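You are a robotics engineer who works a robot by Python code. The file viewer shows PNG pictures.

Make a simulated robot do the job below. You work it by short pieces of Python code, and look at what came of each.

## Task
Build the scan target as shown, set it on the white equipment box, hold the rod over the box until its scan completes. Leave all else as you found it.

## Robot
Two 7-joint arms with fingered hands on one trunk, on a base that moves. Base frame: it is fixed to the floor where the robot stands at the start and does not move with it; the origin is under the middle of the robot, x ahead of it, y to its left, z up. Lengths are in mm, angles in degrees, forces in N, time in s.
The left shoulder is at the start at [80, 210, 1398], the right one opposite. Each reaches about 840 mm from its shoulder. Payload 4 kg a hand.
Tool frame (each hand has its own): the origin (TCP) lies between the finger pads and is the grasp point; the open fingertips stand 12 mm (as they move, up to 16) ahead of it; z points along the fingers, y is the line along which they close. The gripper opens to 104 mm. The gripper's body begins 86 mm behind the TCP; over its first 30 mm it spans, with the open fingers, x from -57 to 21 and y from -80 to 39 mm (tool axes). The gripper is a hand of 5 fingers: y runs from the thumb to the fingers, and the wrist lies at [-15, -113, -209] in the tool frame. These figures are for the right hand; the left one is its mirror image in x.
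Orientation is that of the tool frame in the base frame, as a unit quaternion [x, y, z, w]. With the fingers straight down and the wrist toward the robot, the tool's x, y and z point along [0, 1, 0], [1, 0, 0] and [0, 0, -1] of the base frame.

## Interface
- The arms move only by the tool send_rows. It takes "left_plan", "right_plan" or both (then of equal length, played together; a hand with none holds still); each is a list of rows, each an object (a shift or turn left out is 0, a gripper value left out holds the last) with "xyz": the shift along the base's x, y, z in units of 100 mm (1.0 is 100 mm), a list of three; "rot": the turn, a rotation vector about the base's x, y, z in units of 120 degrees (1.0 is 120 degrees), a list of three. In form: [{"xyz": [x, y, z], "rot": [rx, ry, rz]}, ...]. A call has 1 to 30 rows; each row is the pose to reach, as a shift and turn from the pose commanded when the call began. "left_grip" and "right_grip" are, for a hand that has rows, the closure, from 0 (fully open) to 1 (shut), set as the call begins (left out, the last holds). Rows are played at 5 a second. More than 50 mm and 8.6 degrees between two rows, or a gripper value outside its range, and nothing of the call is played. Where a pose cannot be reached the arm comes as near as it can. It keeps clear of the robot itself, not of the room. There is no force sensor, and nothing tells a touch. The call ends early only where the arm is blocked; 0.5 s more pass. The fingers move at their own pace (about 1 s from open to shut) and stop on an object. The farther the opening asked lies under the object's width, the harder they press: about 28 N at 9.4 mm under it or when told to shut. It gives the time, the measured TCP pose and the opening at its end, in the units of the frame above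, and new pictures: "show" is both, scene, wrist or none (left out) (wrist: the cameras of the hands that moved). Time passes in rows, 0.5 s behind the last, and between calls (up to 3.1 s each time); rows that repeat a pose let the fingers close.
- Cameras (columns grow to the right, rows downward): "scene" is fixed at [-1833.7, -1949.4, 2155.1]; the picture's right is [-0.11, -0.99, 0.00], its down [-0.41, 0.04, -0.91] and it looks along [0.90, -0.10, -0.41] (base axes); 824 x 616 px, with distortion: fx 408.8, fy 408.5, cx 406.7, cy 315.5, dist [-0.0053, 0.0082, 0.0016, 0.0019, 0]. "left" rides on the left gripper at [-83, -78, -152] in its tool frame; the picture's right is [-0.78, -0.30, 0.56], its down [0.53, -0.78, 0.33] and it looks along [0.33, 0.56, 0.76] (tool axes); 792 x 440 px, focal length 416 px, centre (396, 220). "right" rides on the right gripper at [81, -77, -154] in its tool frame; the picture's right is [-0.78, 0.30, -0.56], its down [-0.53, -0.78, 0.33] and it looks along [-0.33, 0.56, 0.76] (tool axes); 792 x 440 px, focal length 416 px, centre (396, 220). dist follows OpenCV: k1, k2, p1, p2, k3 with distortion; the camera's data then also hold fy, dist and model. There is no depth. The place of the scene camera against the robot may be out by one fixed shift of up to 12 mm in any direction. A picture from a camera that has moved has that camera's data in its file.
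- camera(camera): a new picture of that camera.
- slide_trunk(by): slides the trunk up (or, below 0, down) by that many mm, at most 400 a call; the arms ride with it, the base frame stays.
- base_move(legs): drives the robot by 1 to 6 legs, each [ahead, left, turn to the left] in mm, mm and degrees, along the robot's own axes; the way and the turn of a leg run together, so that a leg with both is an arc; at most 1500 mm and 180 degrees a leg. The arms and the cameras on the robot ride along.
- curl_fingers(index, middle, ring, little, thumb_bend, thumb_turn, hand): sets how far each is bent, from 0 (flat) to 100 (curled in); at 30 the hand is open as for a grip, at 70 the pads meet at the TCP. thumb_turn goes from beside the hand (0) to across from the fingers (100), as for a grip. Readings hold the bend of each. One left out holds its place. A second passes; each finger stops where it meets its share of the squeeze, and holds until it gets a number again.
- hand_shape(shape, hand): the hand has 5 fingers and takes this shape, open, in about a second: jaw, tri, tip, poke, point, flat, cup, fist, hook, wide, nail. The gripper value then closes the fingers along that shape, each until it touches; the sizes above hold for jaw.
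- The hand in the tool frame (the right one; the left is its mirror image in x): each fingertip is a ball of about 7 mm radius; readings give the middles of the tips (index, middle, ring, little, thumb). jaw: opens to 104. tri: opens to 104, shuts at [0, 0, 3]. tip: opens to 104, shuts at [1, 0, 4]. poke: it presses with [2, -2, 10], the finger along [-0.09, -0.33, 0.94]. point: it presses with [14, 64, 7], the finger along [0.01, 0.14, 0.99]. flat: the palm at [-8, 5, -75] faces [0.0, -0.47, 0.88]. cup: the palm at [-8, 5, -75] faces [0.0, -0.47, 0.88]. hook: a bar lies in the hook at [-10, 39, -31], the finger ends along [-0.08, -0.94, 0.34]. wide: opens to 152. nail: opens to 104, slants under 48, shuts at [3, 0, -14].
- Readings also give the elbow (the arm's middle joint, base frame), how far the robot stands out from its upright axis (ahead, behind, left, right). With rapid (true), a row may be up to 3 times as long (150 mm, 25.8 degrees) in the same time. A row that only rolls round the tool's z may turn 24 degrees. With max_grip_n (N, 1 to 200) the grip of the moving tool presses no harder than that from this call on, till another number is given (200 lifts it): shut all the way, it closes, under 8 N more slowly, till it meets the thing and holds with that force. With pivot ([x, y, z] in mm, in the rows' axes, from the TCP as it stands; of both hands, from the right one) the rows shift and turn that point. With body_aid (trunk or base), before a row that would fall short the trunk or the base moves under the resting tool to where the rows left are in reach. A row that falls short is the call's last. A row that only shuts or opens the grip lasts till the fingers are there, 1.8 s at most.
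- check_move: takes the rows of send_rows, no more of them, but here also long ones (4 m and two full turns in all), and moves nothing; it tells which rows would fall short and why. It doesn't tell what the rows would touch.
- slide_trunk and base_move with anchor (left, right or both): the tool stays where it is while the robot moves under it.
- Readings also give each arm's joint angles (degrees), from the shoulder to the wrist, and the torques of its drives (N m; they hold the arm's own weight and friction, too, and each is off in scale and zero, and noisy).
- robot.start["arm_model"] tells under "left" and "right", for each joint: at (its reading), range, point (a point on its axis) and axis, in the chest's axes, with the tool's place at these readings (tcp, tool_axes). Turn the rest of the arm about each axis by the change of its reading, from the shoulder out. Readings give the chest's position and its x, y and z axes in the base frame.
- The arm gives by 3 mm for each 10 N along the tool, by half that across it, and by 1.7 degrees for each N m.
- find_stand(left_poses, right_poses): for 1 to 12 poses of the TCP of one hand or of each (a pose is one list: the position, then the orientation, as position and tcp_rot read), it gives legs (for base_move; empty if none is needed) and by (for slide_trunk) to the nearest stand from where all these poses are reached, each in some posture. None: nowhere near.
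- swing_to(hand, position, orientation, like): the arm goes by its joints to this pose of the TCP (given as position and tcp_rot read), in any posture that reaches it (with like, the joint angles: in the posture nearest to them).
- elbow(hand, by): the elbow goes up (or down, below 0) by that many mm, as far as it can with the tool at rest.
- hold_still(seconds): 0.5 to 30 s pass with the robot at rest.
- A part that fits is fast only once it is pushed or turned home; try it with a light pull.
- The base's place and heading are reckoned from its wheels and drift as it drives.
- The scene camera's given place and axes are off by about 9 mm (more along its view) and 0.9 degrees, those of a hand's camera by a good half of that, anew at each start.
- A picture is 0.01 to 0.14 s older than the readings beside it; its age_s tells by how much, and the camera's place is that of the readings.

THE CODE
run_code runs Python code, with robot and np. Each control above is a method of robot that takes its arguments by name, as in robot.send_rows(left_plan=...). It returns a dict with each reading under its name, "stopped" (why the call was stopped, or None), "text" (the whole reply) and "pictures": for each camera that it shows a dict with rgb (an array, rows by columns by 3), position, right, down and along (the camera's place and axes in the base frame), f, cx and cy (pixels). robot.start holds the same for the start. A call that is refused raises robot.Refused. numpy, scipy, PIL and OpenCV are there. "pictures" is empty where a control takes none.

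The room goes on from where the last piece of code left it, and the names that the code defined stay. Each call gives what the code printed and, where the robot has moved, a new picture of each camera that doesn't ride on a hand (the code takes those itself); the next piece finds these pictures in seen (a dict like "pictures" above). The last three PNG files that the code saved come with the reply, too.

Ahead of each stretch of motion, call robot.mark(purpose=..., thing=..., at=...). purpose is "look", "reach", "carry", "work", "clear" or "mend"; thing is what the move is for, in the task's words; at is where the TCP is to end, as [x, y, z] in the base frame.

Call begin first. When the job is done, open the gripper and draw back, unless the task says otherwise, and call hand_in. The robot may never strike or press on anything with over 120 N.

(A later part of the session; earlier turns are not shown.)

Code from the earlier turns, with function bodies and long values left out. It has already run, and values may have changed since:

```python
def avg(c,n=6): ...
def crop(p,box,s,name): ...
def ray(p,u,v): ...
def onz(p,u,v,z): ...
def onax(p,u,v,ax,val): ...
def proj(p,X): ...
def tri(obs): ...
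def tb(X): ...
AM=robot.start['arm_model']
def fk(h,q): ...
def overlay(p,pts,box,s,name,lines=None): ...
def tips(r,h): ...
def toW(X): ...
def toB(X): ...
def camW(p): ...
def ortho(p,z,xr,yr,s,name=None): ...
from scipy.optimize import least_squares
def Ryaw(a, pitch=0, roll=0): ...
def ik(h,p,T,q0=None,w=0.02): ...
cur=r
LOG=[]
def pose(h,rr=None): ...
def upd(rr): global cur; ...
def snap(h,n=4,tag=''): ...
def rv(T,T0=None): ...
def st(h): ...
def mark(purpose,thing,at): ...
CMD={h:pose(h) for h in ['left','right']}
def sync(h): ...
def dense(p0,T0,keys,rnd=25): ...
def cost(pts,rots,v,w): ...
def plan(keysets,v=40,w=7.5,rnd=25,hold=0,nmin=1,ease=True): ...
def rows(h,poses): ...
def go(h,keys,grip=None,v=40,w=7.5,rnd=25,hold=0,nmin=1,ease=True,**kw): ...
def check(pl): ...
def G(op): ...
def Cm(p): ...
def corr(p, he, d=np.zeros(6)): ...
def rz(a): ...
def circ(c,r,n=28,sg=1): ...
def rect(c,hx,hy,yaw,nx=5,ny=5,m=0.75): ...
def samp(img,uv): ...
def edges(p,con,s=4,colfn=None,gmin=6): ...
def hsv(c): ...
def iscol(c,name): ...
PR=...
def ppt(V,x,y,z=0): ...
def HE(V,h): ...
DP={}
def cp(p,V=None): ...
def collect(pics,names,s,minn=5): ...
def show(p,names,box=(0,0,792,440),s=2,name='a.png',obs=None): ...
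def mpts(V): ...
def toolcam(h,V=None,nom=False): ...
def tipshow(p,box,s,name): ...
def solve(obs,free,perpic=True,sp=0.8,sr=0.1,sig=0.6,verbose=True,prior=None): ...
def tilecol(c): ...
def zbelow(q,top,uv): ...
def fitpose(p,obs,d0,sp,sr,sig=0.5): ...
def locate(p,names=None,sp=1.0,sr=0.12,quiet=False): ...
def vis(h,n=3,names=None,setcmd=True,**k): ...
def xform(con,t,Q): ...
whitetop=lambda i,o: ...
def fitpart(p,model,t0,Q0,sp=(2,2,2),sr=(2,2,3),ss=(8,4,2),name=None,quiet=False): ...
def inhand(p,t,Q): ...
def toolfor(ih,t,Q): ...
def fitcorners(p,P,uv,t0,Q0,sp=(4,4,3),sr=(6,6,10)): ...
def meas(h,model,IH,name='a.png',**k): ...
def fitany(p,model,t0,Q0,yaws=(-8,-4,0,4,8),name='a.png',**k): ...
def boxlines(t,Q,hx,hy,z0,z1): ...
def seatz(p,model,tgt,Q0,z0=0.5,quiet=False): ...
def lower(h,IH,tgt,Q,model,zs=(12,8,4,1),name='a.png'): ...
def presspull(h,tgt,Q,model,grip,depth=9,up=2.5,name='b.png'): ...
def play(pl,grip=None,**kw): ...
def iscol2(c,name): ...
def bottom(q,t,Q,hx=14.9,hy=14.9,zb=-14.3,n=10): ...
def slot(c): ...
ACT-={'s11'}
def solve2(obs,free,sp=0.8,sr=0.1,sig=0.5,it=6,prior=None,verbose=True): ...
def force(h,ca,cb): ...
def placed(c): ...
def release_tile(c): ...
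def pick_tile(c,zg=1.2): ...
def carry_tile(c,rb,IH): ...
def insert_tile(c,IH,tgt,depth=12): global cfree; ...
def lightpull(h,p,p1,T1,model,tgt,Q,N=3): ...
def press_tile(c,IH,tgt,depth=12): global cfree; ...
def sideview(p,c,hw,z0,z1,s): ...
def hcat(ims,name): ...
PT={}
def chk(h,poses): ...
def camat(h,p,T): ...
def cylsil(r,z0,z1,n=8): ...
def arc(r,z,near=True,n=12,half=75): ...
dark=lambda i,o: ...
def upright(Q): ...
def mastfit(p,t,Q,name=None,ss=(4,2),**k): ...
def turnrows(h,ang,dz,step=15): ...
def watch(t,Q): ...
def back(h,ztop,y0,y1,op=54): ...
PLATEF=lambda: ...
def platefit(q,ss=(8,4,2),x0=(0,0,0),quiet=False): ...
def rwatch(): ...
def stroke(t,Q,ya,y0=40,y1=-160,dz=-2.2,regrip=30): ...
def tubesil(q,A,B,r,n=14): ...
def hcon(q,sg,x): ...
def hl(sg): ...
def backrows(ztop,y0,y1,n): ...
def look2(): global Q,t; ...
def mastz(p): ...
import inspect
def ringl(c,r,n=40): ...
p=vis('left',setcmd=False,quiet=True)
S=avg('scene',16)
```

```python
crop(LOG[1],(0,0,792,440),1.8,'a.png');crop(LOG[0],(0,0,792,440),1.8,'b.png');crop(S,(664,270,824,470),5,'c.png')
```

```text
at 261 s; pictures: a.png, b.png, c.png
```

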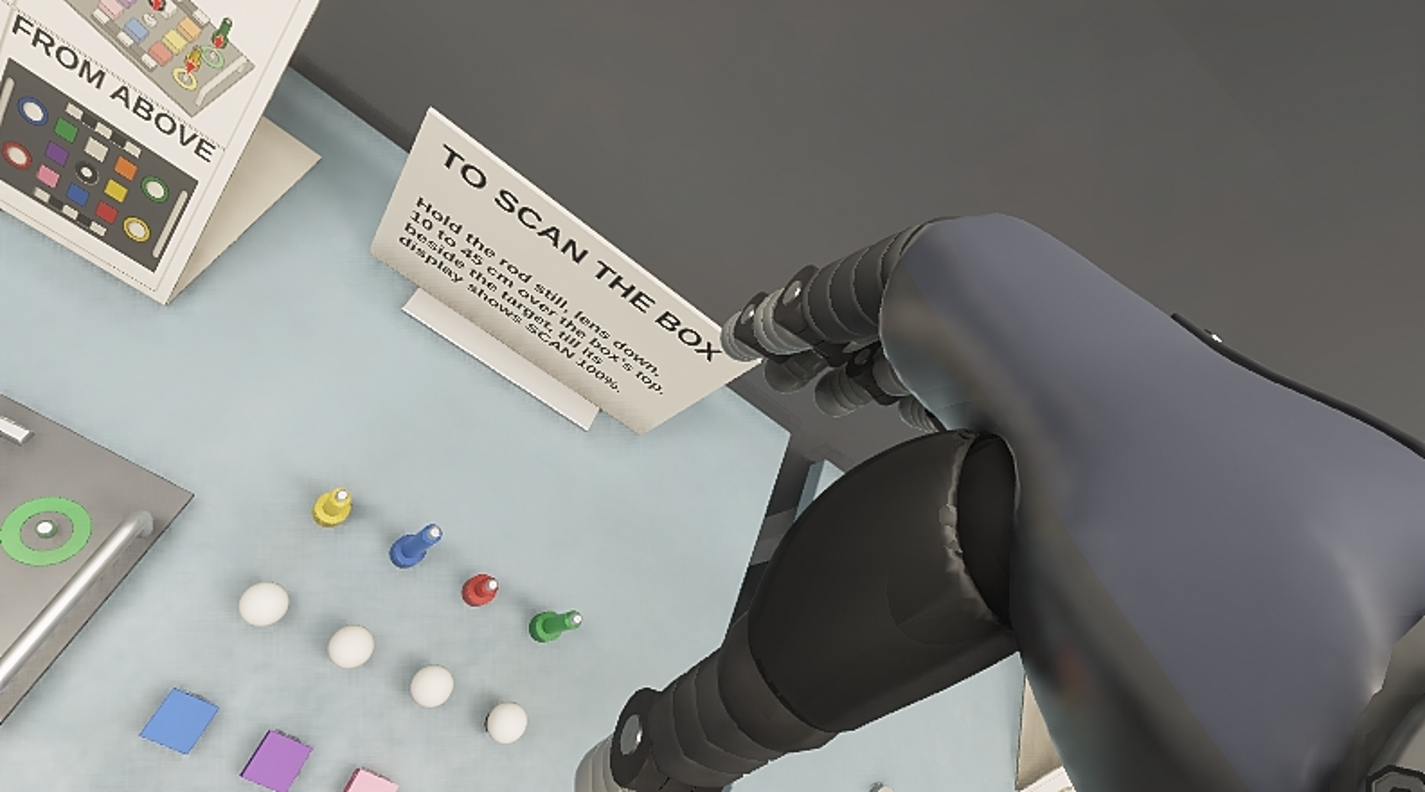

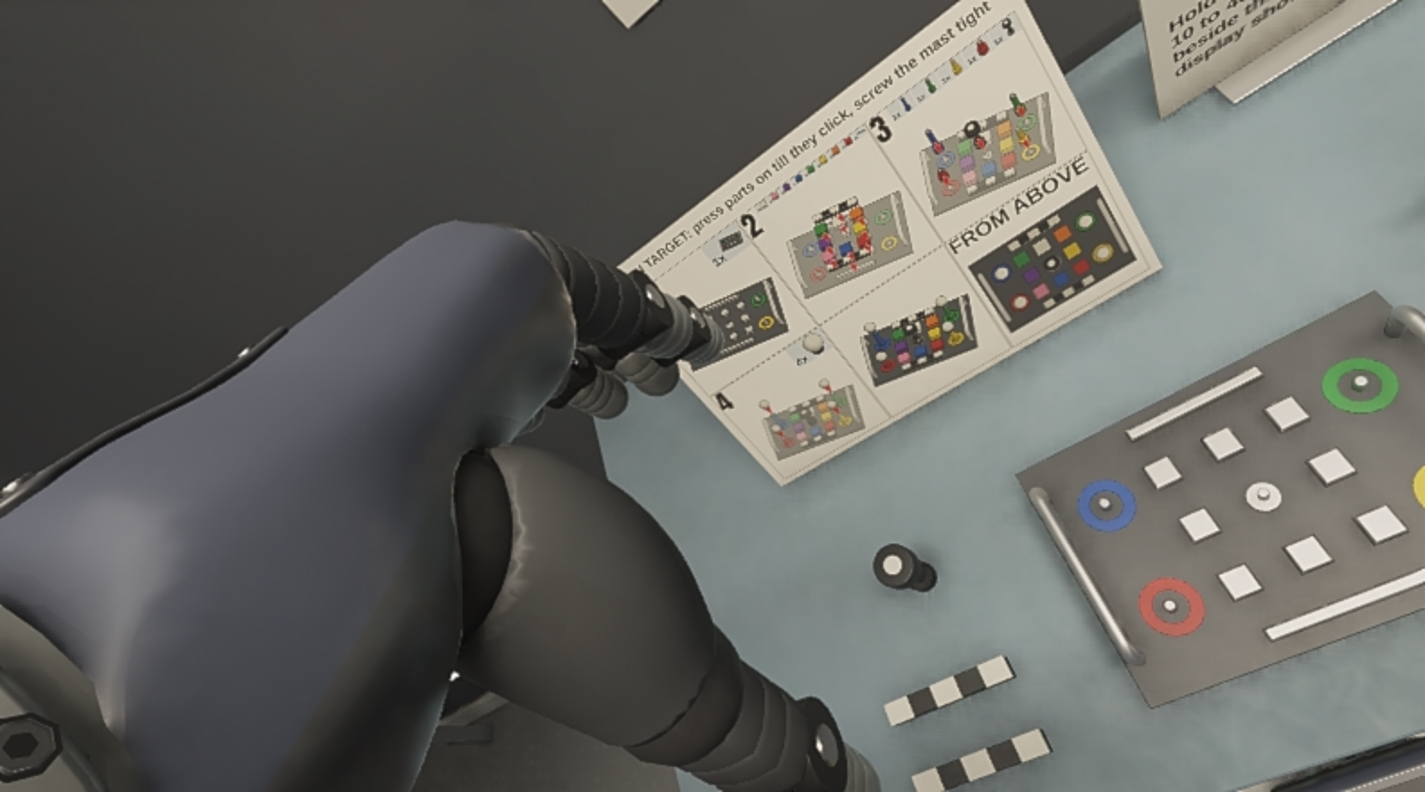

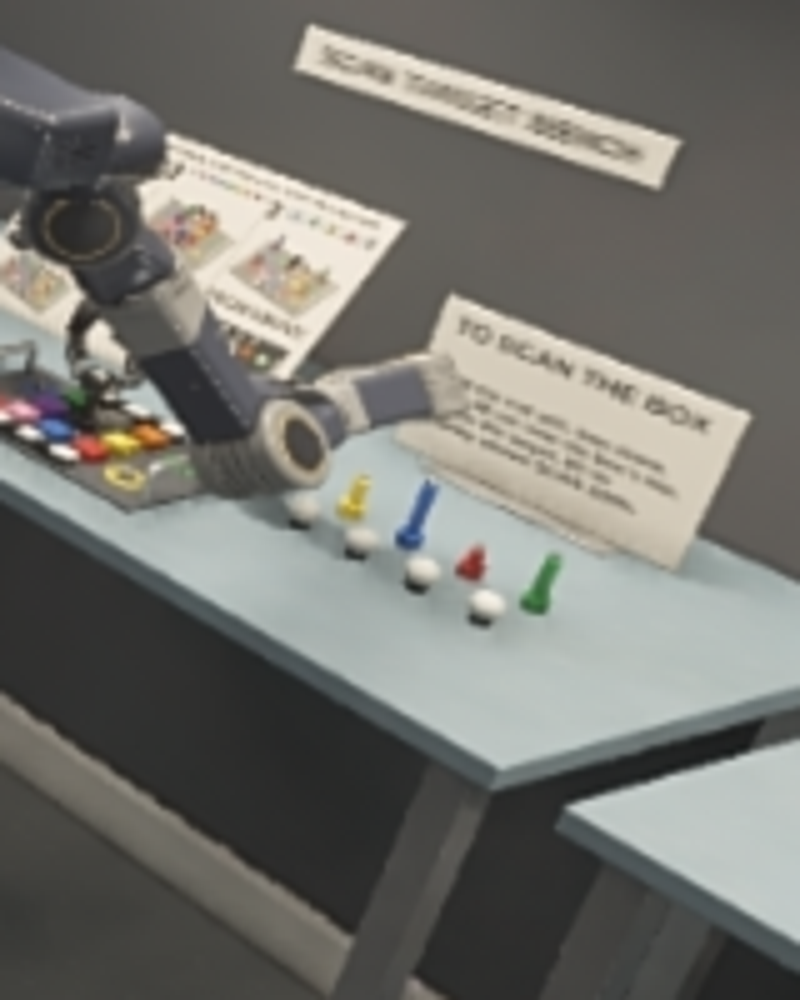

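```python
q=cp(LOG[1])
print([onz(q,u/1.8,v/1.8,850.6).round() for u,v in [(402,310),(588,430),(372,252),(643,433),(790,435),(730,640)]])
PIN={c:ppt(PR,sx*PR['rx'],sy*PR['ry'],0) for c,(sx,sy) in dict(blue=(1,1),green=(1,-1),red=(-1,1),yellow=(-1,-1)).items()};print(PIN)
ch=toW(np.array(cur['chest position']));print('chest',ch)
for yaw in (0,20,40):
    T=Ryaw(yaw);seq=[(np.array([520,-330,1000.]),T)]
    for c in ['green','red','blue','yellow']:
        seq+=[(np.r_[PT[c][:2],975],T),(np.r_[PT[c][:2],880],T),(PIN[c]+[0,0,110],T),(PIN[c]+[0,0,20],T)]
    print(yaw,chk('right',seq))
print(AM['right']['range'])
```

```text
[array([ 784., -219.,  851.]), array([ 781., -419.,  851.]), array([ 817., -170.,  851.]), array([ 812., -471.,  851.]), array([ 917., -639.,  851.]), array([ 667., -640.,  851.])]
{'blue': array([513.7,  67.4, 860.1]), 'green': array([ 509.3, -128.8,  860.1]), 'red': array([423.6,  69.4, 860.1]), 'yellow': array([ 419.2, -126.8,  860.1])}
chest [   2.9    1.6 1297.1]
0 ['right hand would fall short: row 12, 13, 14 (row 12: the arm would meet the other arm; short by 63.0 mm and 0.0 degrees; another posture of the arm reaches the last pose; with body_aid the robot looks for a place from which the rows are in reach)', 'right fingertips at the last pose, as now bent (base frame): [[56.0, -3932.0, 877.0], [45.0, -3923.0, 939.0], [27.0, -3924.0, 945.0], [15.0, -3925.0, 950.0], [51.0, -3912.0, 878.0]]']
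20 ['right hand would fall short: row 12, 13, 14 (row 12: the arm would meet the other arm; short by 43.0 mm and 0.0 degrees; another posture of the arm reaches the last pose; with body_aid the robot looks for a place from which the rows are in reach)', 'right fingertips at the last pose, as now bent (base frame): [[59.0, -3931.0, 877.0], [45.0, -3926.0, 939.0], [29.0, -3932.0, 945.0], [18.0, -3938.0, 950.0], [48.0, -3913.0, 878.0]]']
40 ['right hand would fall short: row 12, 13, 14 (row 12: the arm would meet the other arm; short by 28.0 mm and 0.0 degrees; another posture of the arm reaches the last pose; with body_aid the robot looks for a place from which the rows are in reach)', 'right fingertips at the last pose, as now bent (base frame): [[61.0, -3928.0, 877.0], [46.0, -3928.0, 939.0], [34.0, -3940.0, 945.0], [26.0, -3949.0, 950.0], [45.0, -3915.0, 878.0]]']
[[-107.0, 107.0], [-66.0, 124.0], [-147.0, 147.0], [2.0, 147.0], [-164.0, 164.0], [-115.0, 115.0], [-172.0, 172.0]]
at 261 s; pictures: scene
```

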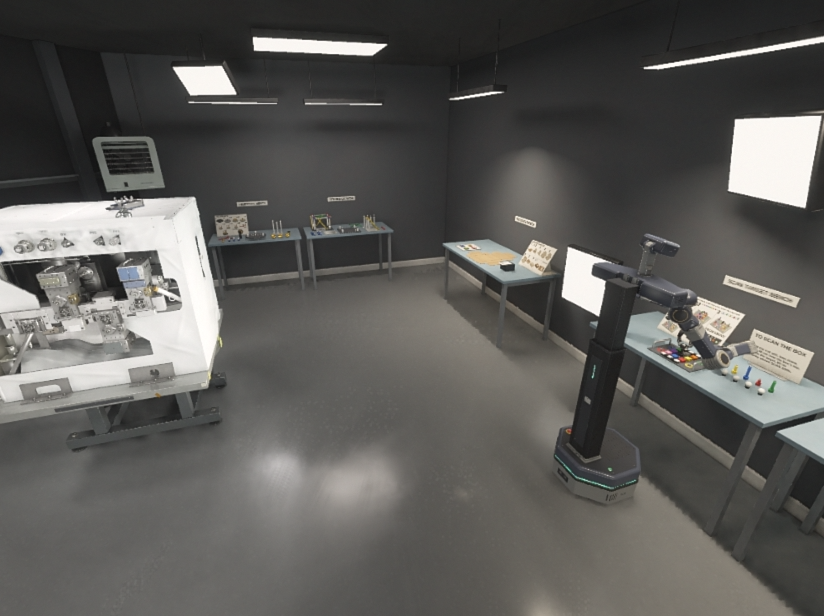

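```python
TP=Ryaw(10)
pl0,Tl0=CMD['left'];pr0,Tr0=CMD['right']
mark('clear','mast',[470,310,1010])
play({'left':[CMD['left']],'right':[CMD['right']]},{'left':G(54),'right':G(36)},max_grip_n=200)
hov=np.r_[PT['green'][:2],945]
mark('reach','green post',hov)
pl=plan({'left':[(pl0+[0,0,60],Tl0),(np.array([470,310,1010.]),Ryaw(-88.7,15))],
         'right':[(pr0-Tr0[:,2]*65,Tr0),(np.array([540,-330,990.]),Ryaw(45,5)),(np.r_[hov[:2],975],TP),(hov,TP)]},v=42,w=8,rnd=30)
print(len(pl['left']));check(pl)
play(pl)
upd(robot.hand_shape(shape='tri',hand='right'))
st('left');st('right');print(cur['right_fingertips'])
p=snap('right',6);pG=p;crop(p,(0,0,792,440),1.8,'a.png')
l=vis('left',setcmd=True);crop(l,(0,0,792,440),1.8,'b.png')
```

```text
14
every row is in reach
left fingertips at the last pose, as now bent (base frame): [[456.0, -3876.0, 1016.0], [459.0, -3893.0, 1016.0], [517.0, -3895.0, 1064.0], [523.0, -3906.0, 1070.0], [523.0, -3867.0, 998.0]]
right fingertips at the last pose, as now bent (base frame): [[-222.0, -4191.0, 941.0], [-241.0, -4169.0, 993.0], [-257.0, -4172.0, 1002.0], [-269.0, -4175.0, 1009.0], [-242.0, -4144.0, 942.0]]
left tcp [ 469.3  310.7 1010.9] rot [-11.7 -12.  -88.1] open 55.1 q [65.2, 70.5, -83.5, 62.8, 121.9, -89.3, -94.0] t 266.4
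right tcp [ 599.5 -456.9  943.6] rot [ 0.1 -0.  10.2] open 95.8 q [59.3, 57.8, -59.0, 54.1, 64.1, -59.2, -29.8] t 266.4
[[8.0, 55.3, 4.5], [-8.8, 56.3, 4.4], [-24.6, -6.9, -55.9], [-36.8, -7.6, -62.5], [0.1, -59.8, 2.4]]
loc left n 379 med 0.21 d [0.16, 1.25, 0.76, 0.09, -0.03, -0.2] sd [0.46, 0.31, 0.49] tcp [ 469.7  310.7 1010.2] rot [-11.59, -12.12, -88.25] cmd- [ 0.3 -0.7 -0.2]
at 269 s; pictures: scene, a.png, b.png
```

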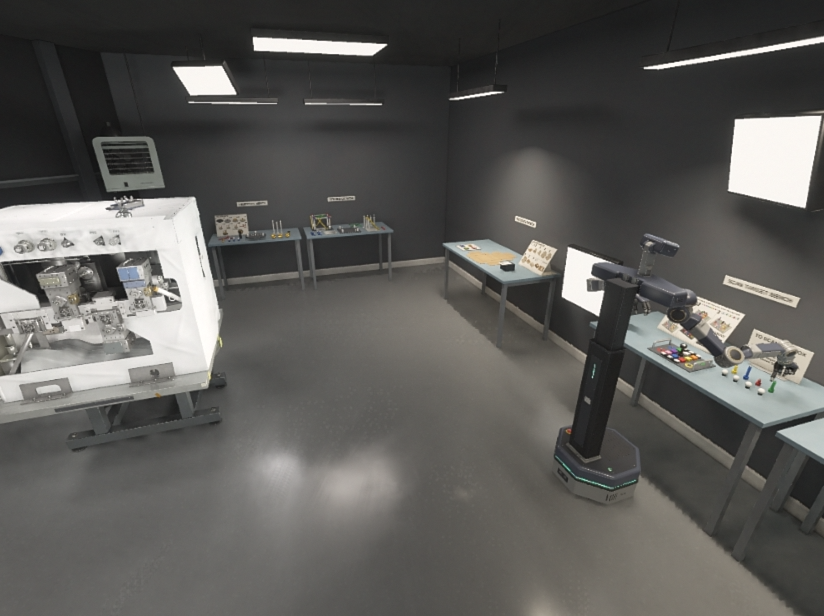

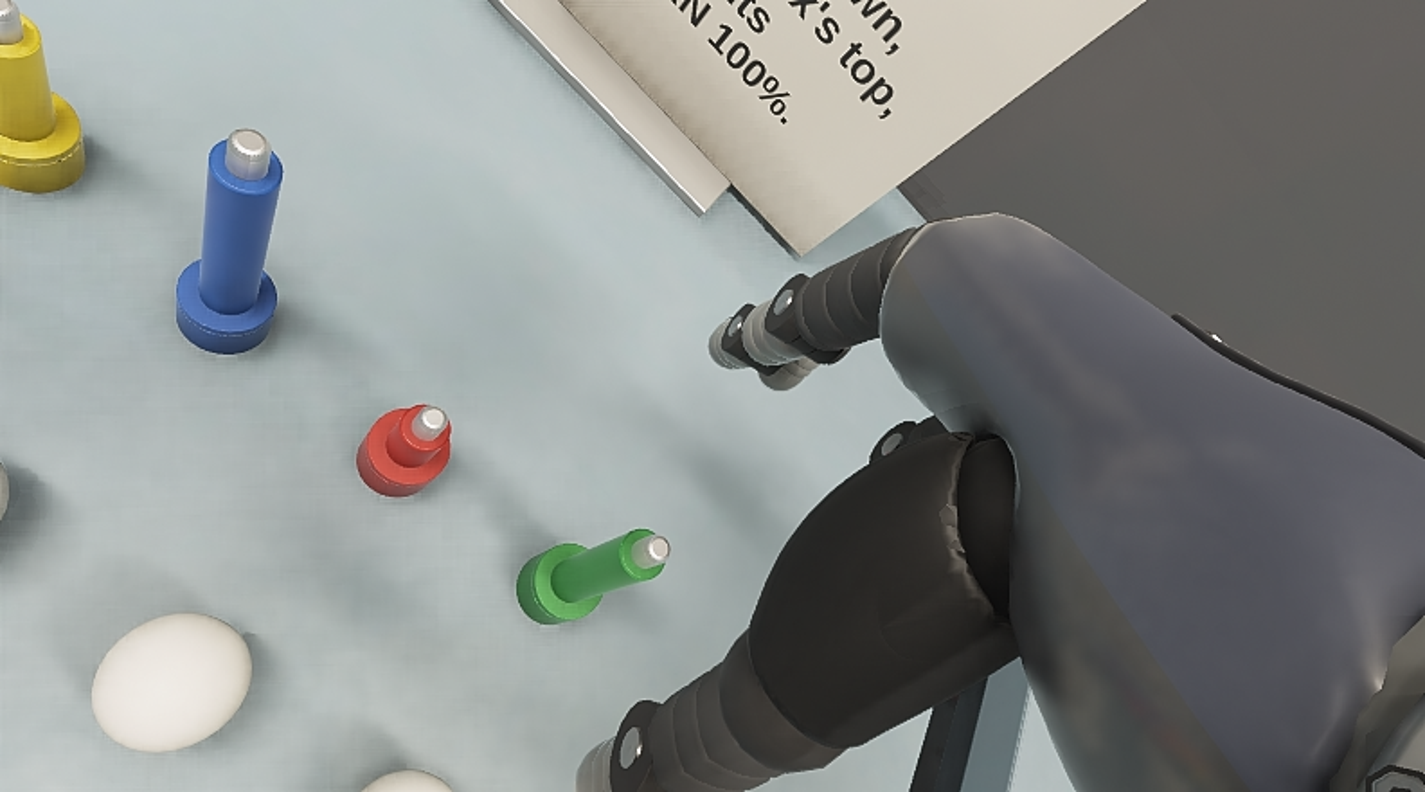

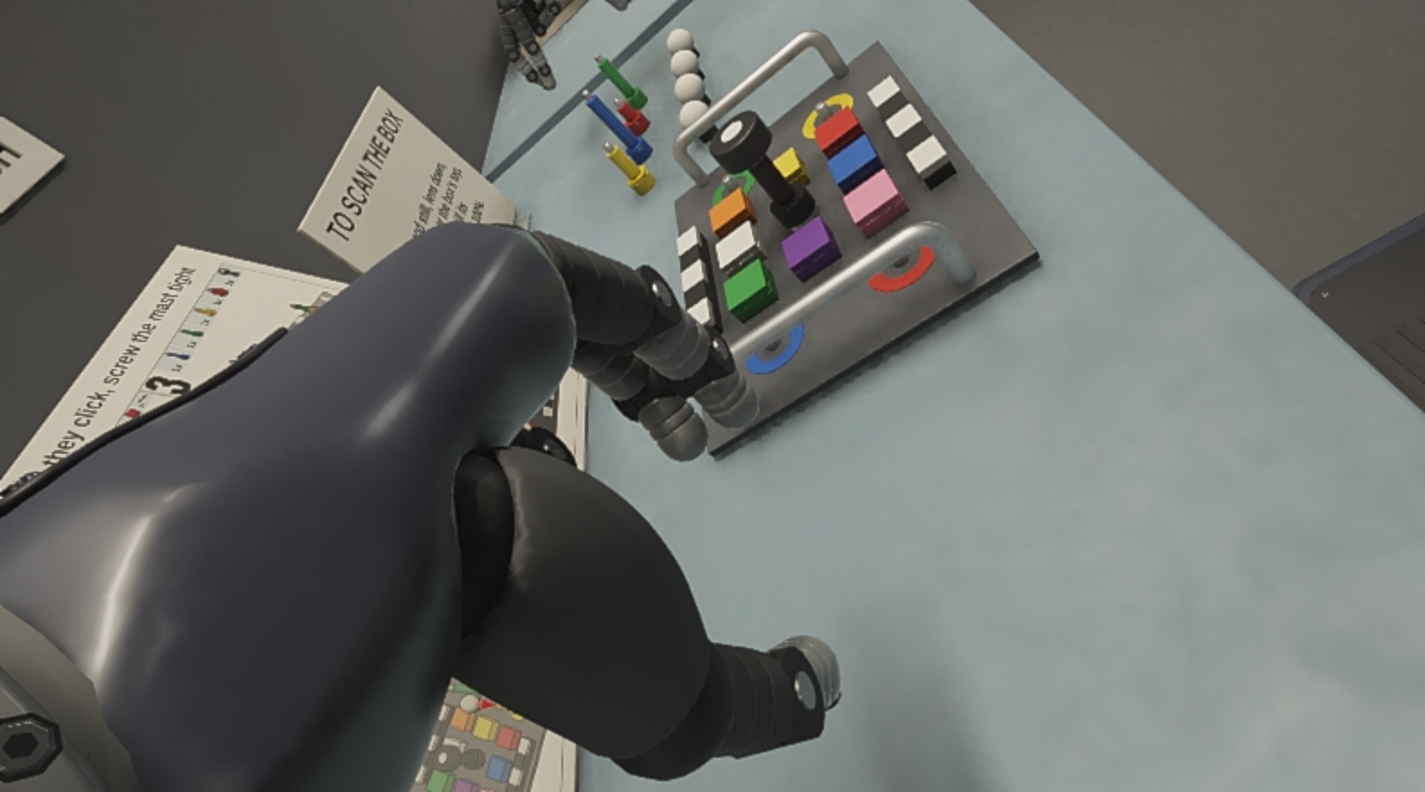

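```python
ZT=850.6
PD=dict(rb=11.5,hb=15.,rs=6.8,rp=3.9,hp=10.5,rt=2.6)
PH={c:PT[c][2]-ZT-10.5 for c in PT};PXY={c:PT[c][:2].copy() for c in PT}
def postmodel(c,D=None,H=None,n=8):
    D=D or PD;H=PH[c] if H is None else H
    out=lambda a,b:iscol2(a,c) and not iscol2(b,c)
    inn=lambda a,b:iscol2(b,c) and not iscol2(a,c)
    return [(cylsil(D['rb'],2,D['hb']-2,5),out),(arc(D['rb']-0.3,0.3,True,14,70),out),(arc(D['rb']-0.3,D['hb']-0.3,False,14,80),out),
            (cylsil(D['rs'],D['hb']+3,H-2,14),out),(arc(D['rs']-0.3,H-0.3,False,10,80),out),(arc(D['rp'],H,True,7,60),inn),
            (arc(D['rp']-0.8,H+D['hp']-0.5,False,7,60),lambda a,b:not iscol2(a,c) and not iscol2(b,c))]
def postlines(t,Q,c):
    H=PH[c];return [ringl([0,0,z],r)@Q.T+t for r,z in [(PD['rb'],0),(PD['rb'],PD['hb']),(PD['rs'],PD['hb']),(PD['rs'],H),(PD['rp'],H),(PD['rp']-0.8,H+PD['hp'])]]
q=cp(pG)
PXY['red']=np.array([598,-393.]);PH['red']=28
overlay(q,[],(0,0,420,380),3,'a.png',sum([postlines(np.r_[PXY[c],ZT],np.eye(3),c) for c in PT],[]))
q=cp(l);overlay(q,[],(300,10,420,130),8,'b.png',sum([postlines(np.r_[PXY[c],ZT],np.eye(3),c) for c in PT],[]))
```

```text
at 269 s; pictures: a.png, b.png
```

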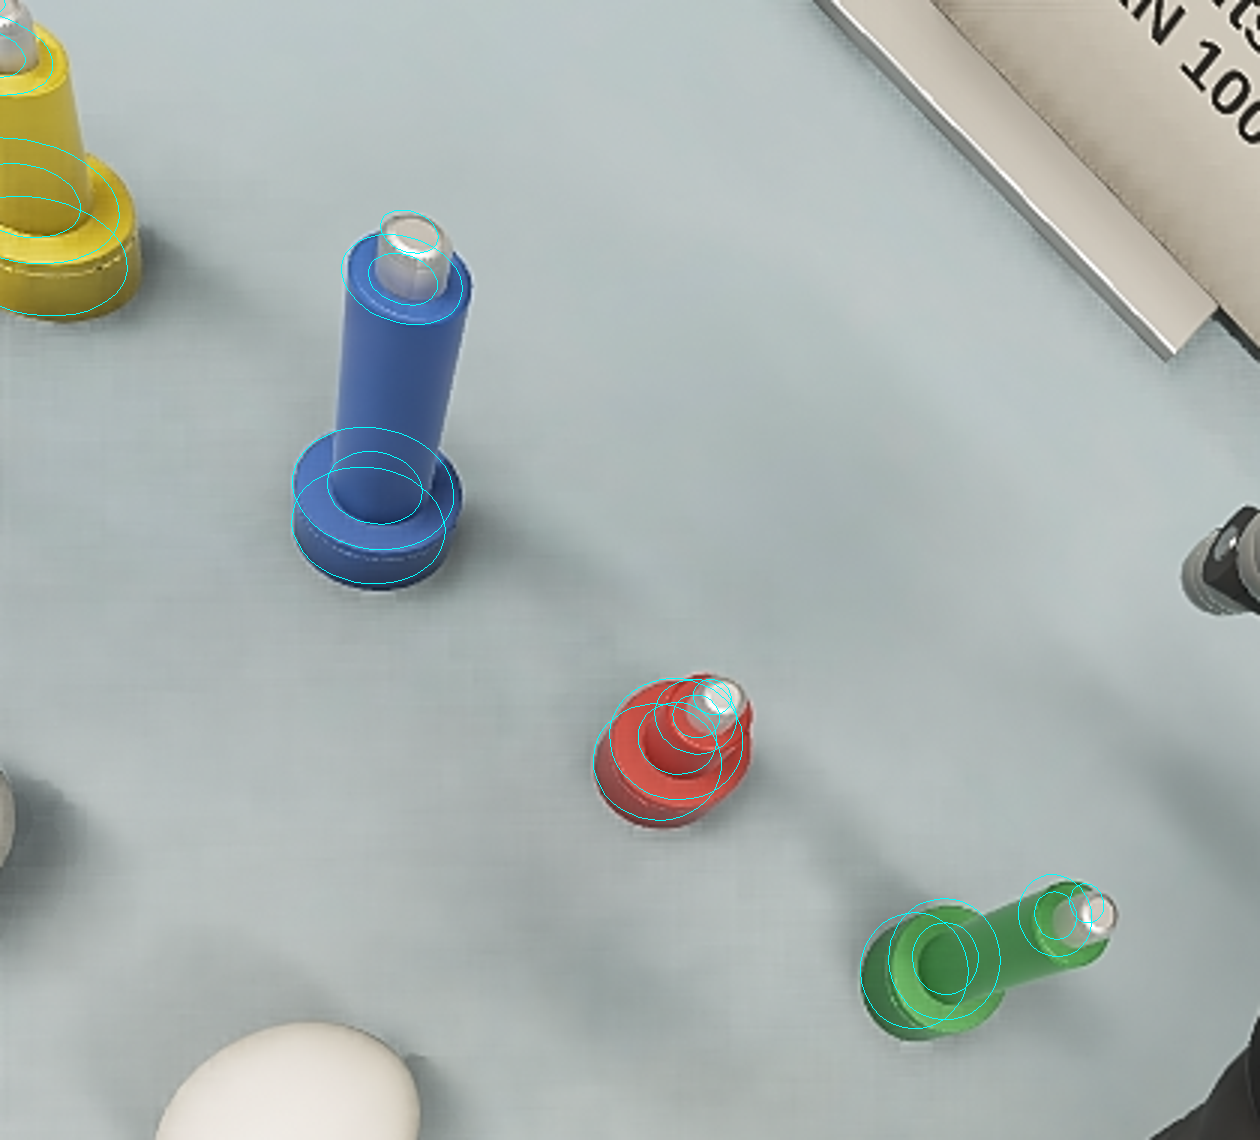

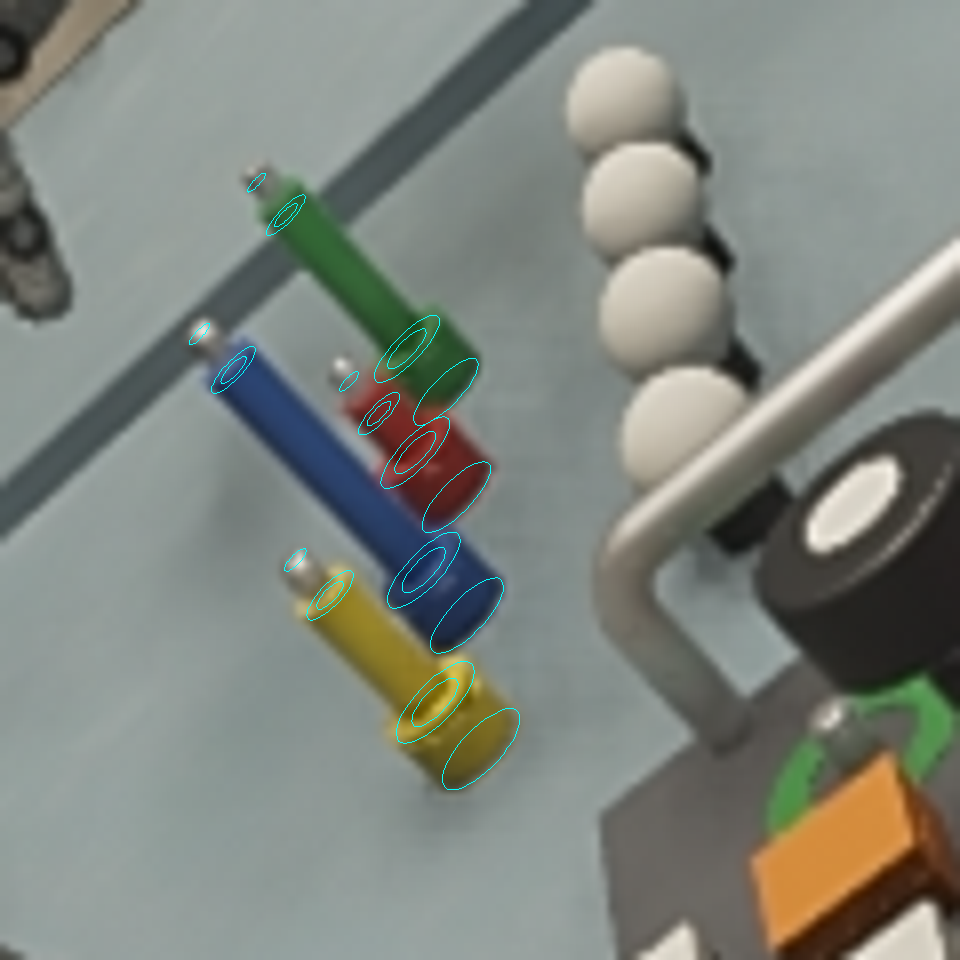

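```python
PH.update(green=63,red=33,yellow=48,blue=78);PD.update(rb=12,rs=7,hp=8.5)
cols=list(PT);dk=['rb','hb','rs','rp','hp']
pics=[pG,l,LOG[3],LOG[5],LOG[89],LOG[64]];pri=[(2,.15),(.4,.08),(.8,.1),(.8,.1),(1,.12),(.5,.1)]
DP0={p['i']:DP.get(p['i'],np.zeros(6)).copy() for p in pics}
x=np.r_[[PD[k] for k in dk],np.concatenate([np.r_[PXY[c],PH[c]] for c in cols]),np.zeros(6*len(pics))];x00=x.copy()
def unp(x):
    D=dict(PD);D.update(zip(dk,x[:5]));return D,{c:x[5+3*i:8+3*i] for i,c in enumerate(cols)},[corr(p,HE(PR,p['h']),DP0[p['i']]+x[17+6*j:23+6*j]) for j,p in enumerate(pics)]
for s in (5,3,2):
    D,V,qs=unp(x);obs=[]
    for j,q in enumerate(qs):
        for c in cols:
            t=np.r_[V[c][:2],ZT]
            for k,(con,fn) in enumerate(postmodel(c,D,V[c][2])):
                if k==6 and j!=0: continue
                e=edges(q,xform(con(q,t,np.eye(3)),t,np.eye(3)),s if j==0 else min(s,2.5),fn)
                if len(e): obs.append((j,c,k,e))
    def f(x,raw=False):
        D,V,qs=unp(x);M={c:postmodel(c,D,V[c][2]) for c in cols};z=[]
        for j,c,k,e in obs:
            t=np.r_[V[c][:2],ZT];P=M[c][k][0](qs[j],t,np.eye(3))[0][e[:,0].astype(int)]+t
            z.append(((proj(qs[j],P)-e[:,1:3])*e[:,3:5]).sum(1))
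        z=np.concatenate(z)
        if raw: return z
        z=z/max(.4,s/4);return np.r_[np.sign(z)*np.sqrt(np.log1p(z*z)),(x[:17]-x00[:17])/3,np.concatenate([x[17+6*j:23+6*j]/np.r_[[a]*3,[b]*3] for j,(a,b) in enumerate(pri)])]
    x=least_squares(f,x,max_nfev=15).x
    print(s,len(f(x,True)),np.median(abs(f(x,True))),x[:5].round(2),x[5:17].round(1).reshape(4,3).tolist(),x[17:23].round(2))
D,V,qs=unp(x);PD=D
for c in cols: PXY[c]=V[c][:2].copy();PH[c]=V[c][2]
DP[pG['i']]=DP0[pG['i']]+x[17:23]
overlay(qs[0],[],(0,0,420,380),3,'a.png',sum([postlines(np.r_[PXY[c],ZT],np.eye(3),c) for c in PT],[]))
```

```text
5 1017 0.22958358347934427 [11.9 17.8  6.9  3.4  9.1] [[600.8, -264.0, 49.8], [599.3, -328.8, 79.4], [597.7, -393.6, 34.1], [596.3, -458.5, 64.2]] [ 0.   0.4 -0.1  0.  -0.1  0.1]
3 1038 0.20485593054803097 [12.  18.2  6.9  3.7  8.5] [[600.8, -264.2, 50.7], [599.2, -329.0, 80.0], [597.6, -393.9, 34.5], [596.1, -458.8, 64.5]] [-0.   0.5  0.2 -0.  -0.1  0.1]
2 1023 0.18706621065291773 [11.9 18.2  6.8  3.7  8.2] [[600.8, -264.4, 50.6], [599.2, -329.2, 80.1], [597.6, -394.0, 34.7], [596.1, -458.9, 64.7]] [-0.   0.4  0.1 -0.1 -0.1  0.1]
at 269 s; pictures: a.png
```

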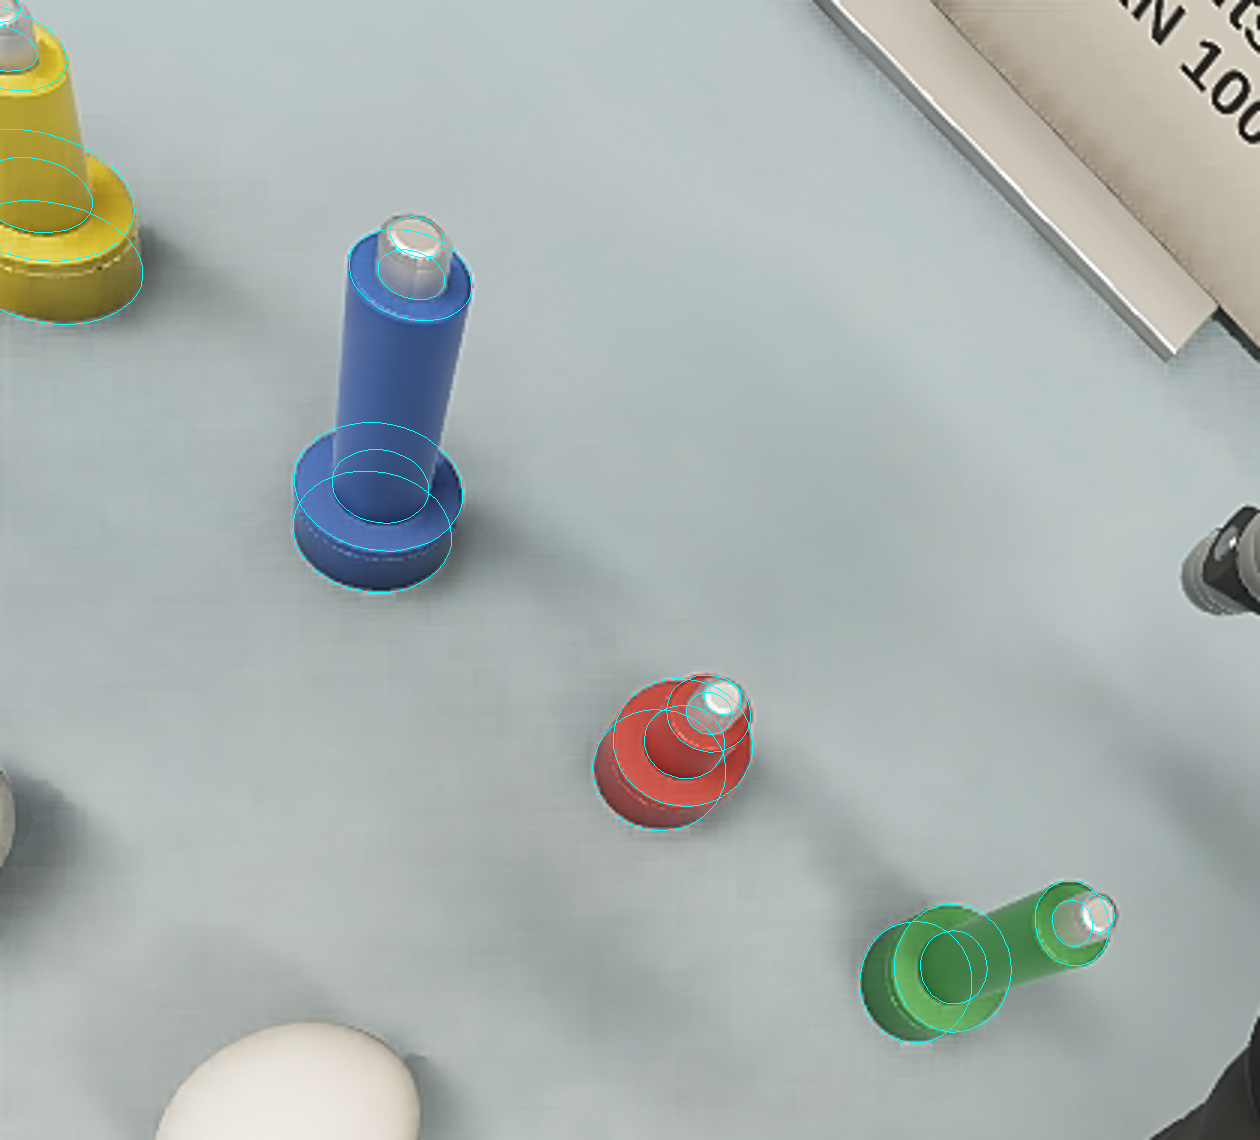

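```python
PD.update(rb=11.95,hb=18.1,rs=6.9,rp=3.8,hp=8.2);PH.update(yellow=50,blue=80,red=35,green=65)
I3=np.eye(3)
q=cp(pG);tc=toolcam('right');Tv=Cm(q)@Cm(tc).T;tv=q['position']-Tv@tc['position'];print(tv,rv(Tv))
CMD['right']=(tv,Tv)
IC=np.array([-0.3,1.0,0])
def postfit(p,c,t,Q,sp=(2,2,2),sr=(3,3,.01),ss=(5,3,2),name=None,quiet=False):
    return fitpart(p,postmodel(c),t,Q,sp=sp,sr=sr,ss=ss,name=name,quiet=quiet)
def vis0(h,n=3):
    p=snap(h,n);DP[p['i']]=np.zeros(6);q=cp(p);tc=toolcam(h);T=Cm(q)@Cm(tc).T;p['vt'],p['vT']=q['position']-T@tc['position'],T;return p
c='green';g=np.r_[PXY[c],ZT+30.5]-TP@IC
mark('reach','green post',g)
go('right',[(g,TP)],grip=G(32),v=22)
p=vis0('right');st('right');print(cur['right_fingertips'])
t,Q=postfit(p,c,np.r_[PXY[c],ZT],I3,sp=(2,2,1.5),sr=(.3,.3,.01),name='a.png');print('in hand',inhand(p,t,Q)[0])
crop(p,(0,0,792,440),1.6,'b.png')
```

```text
[ 599.2 -457.8  944.7] [ 0.1 -0.1 10.3]
right tcp [ 594.9 -457.8  880.4] rot [0.1 0.2 9.9] open 31.3 q [57.2, 52.9, -58.0, 46.9, 64.0, -52.4, -36.4] t 271.0
[[7.9, 20.6, 3.5], [-9.7, 20.7, 2.5], [-24.6, -6.9, -55.9], [-35.9, -7.3, -63.4], [0.6, -21.0, 2.2]]
part n 66 med 0.32 t [595.07, -458.17, 851.4] rot [0.17, 0.13, -0.0] sd [0.25, 0.17, 0.5, 0.14, 0.17, 0.01]
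in hand [-0.   0.5 29.7]
at 271 s; pictures: scene, a.png, b.png
```

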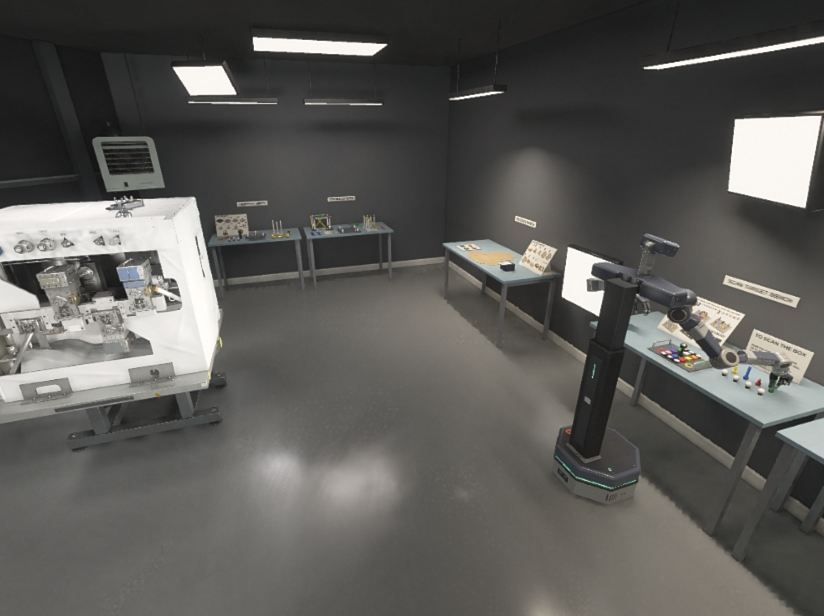

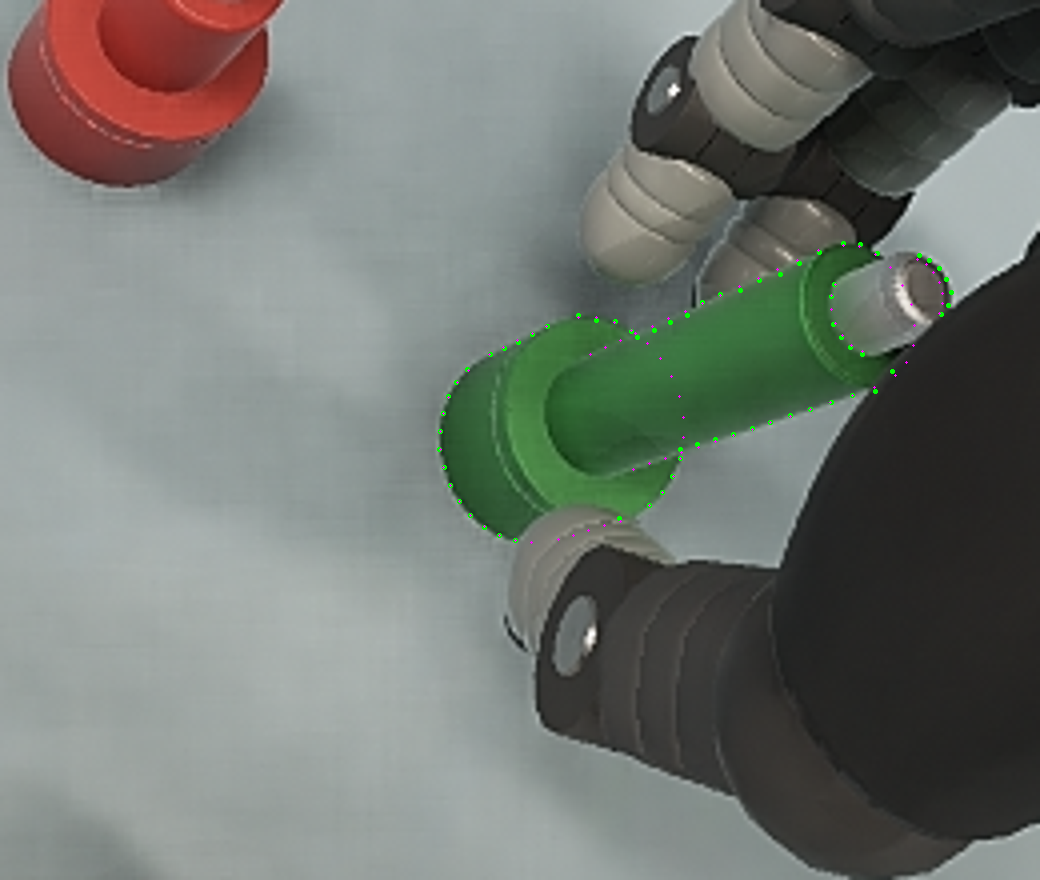

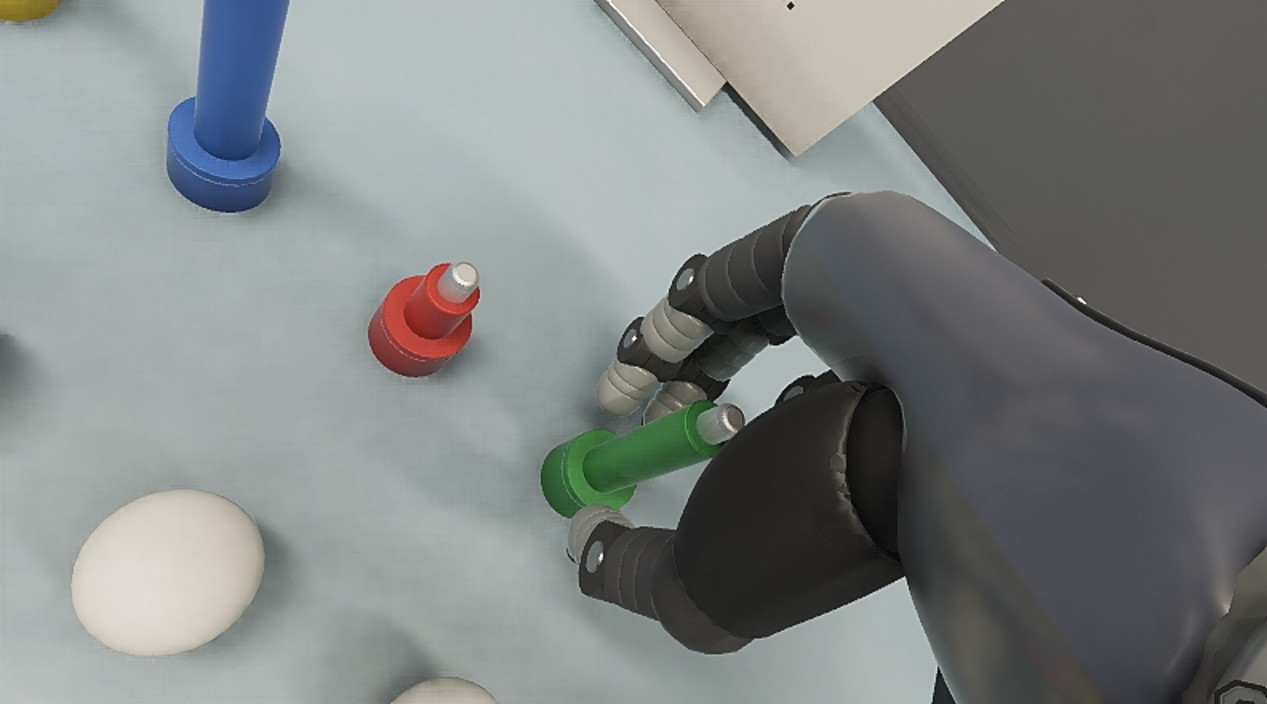

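```python
p0,T0=CMD['right'];play({'right':[(p0+T0@[0.7,-0.9,0],T0)]},{'right':G(4)})
p=vis0('right');st('right');print(cur['right_fingertips'])
t,Q=postfit(p,c,t,I3,sp=(2,2,1),sr=(3,3,.01),name='a.png');IH=inhand(p,t,Q);print('in hand',IH[0])
```

```text
right tcp [ 594.1 -457.4  881.1] rot [0.1 0.1 9.9] open 8.7 q [57.4, 52.7, -58.2, 47.5, 63.7, -52.5, -35.9] t 271.7
[[9.6, 9.3, 4.1], [-8.1, 10.9, 4.4], [-26.0, -6.9, -54.9], [-36.0, -7.9, -61.8], [-0.8, -13.2, 3.0]]
part n 50 med 0.15 t [593.64, -456.84, 850.79] rot [0.44, 0.74, -0.0] sd [0.27, 0.18, 0.62, 0.24, 0.28, 0.01]
in hand [-1.3 -0.6 30.4]
at 272 s; pictures: scene, a.png
```

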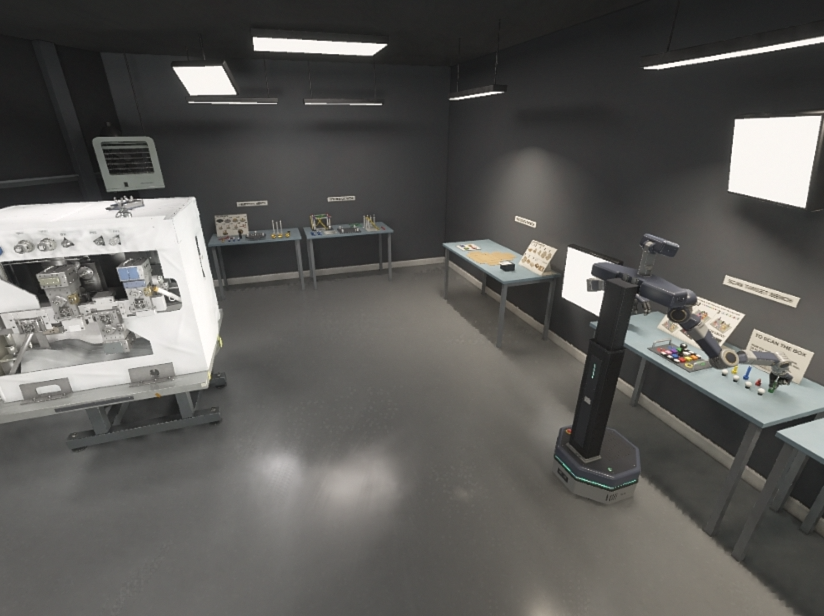

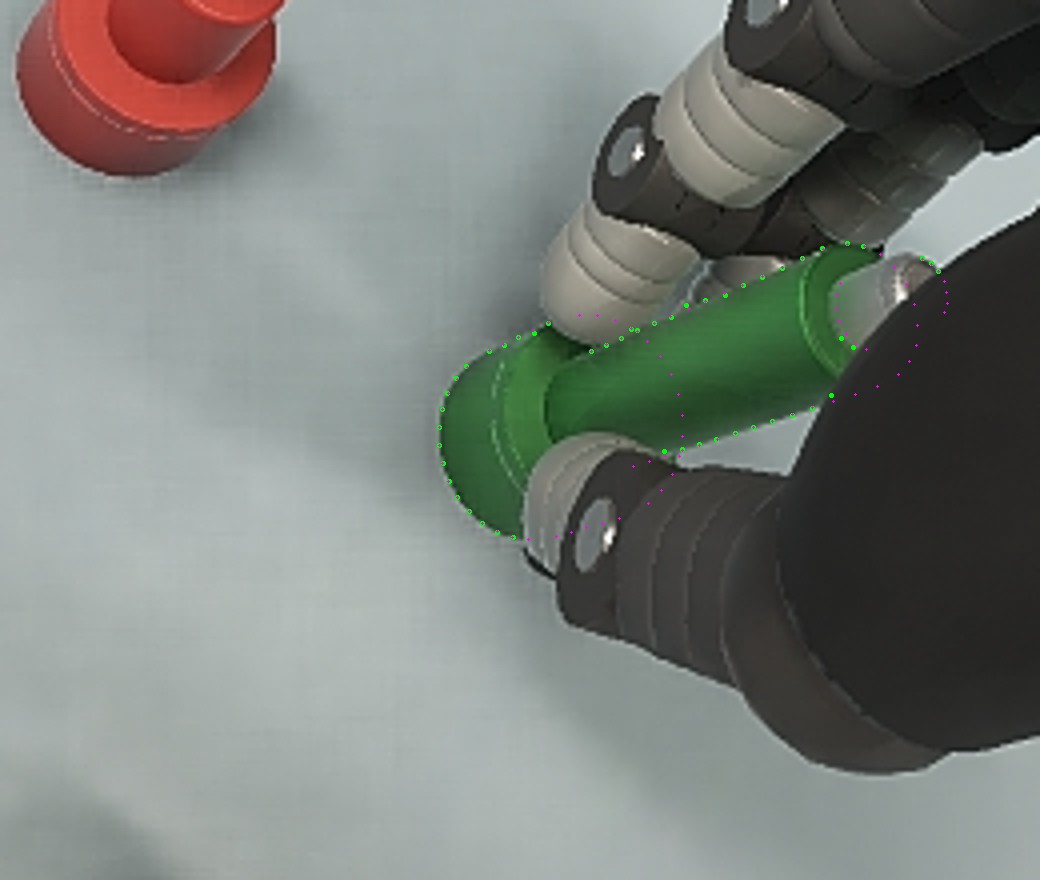

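```python
def carry_post(c,pb,IH,zc=975,via=None):
    CMD['right']=(pb['vt'],pb['vT']);p0,T0=CMD['right']
    p1=PIN[c]+[0,0,21]-TP@IH[0]
    mark('carry',c+' post',p1)
    go('right',[(np.r_[p0[:2],zc],T0)]+[(np.array(v,float),TP) for v in (via or [])]+[(np.r_[p1[:2],zc],TP),(p1,TP)],v=42,rnd=30)
    p=vis('right',names=ACT-{'ri_'+c,'ro_'+c})
    t,Q=postfit(p,c,p['vt']+p['vT']@IH[0],p['vT']@IH[1],sp=(2,2,.7),sr=(3,3,.01),name='a.png');IH=inhand(p,t,Q);print('in hand',IH[0],'err',t-PIN[c],cur['right_opening'])
    return p,IH
p,IH=carry_post('green',p,IH);crop(p,(0,0,792,440),1.6,'b.png')
l=vis('left',setcmd=False,names=ACT-{'ri_green','ro_green'});t=p['vt']+p['vT']@IH[0]
u,v=proj(cp(l),t);overlay(cp(l),[],(int(u-50),int(v-70),int(u+50),int(v+30)),8,'c.png',postlines(t,p['vT']@IH[1],'green'))
```

```text
loc right n 183 med 0.19 d [0.08, 0.76, 0.22, -0.04, 0.01, -0.07] sd [0.25, 0.21, 0.21] tcp [ 510.2 -129.8  911.3] rot [-0.36, 0.14, 10.09] cmd- [-0.6  2.4  0.2]
part n 39 med 0.40 t [510.28, -132.25, 880.25] rot [-2.38, 0.47, 0.26] sd [0.31, 0.23, 0.63, 0.25, 0.31, 0.01]
in hand [-2.2 -0.3 31. ] err [ 1.  -3.5 20.1] 8.6
loc left n 364 med 0.20 d [0.13, 0.39, 0.42, 0.14, -0.1, -0.15] sd [0.47, 0.31, 0.5] tcp [ 469.9  311.9 1010.2] rot [-11.66, -12.1, -88.25] cmd- [-0.2 -1.2 -0. ]
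at 276 s; pictures: scene, a.png, b.png, c.png
```

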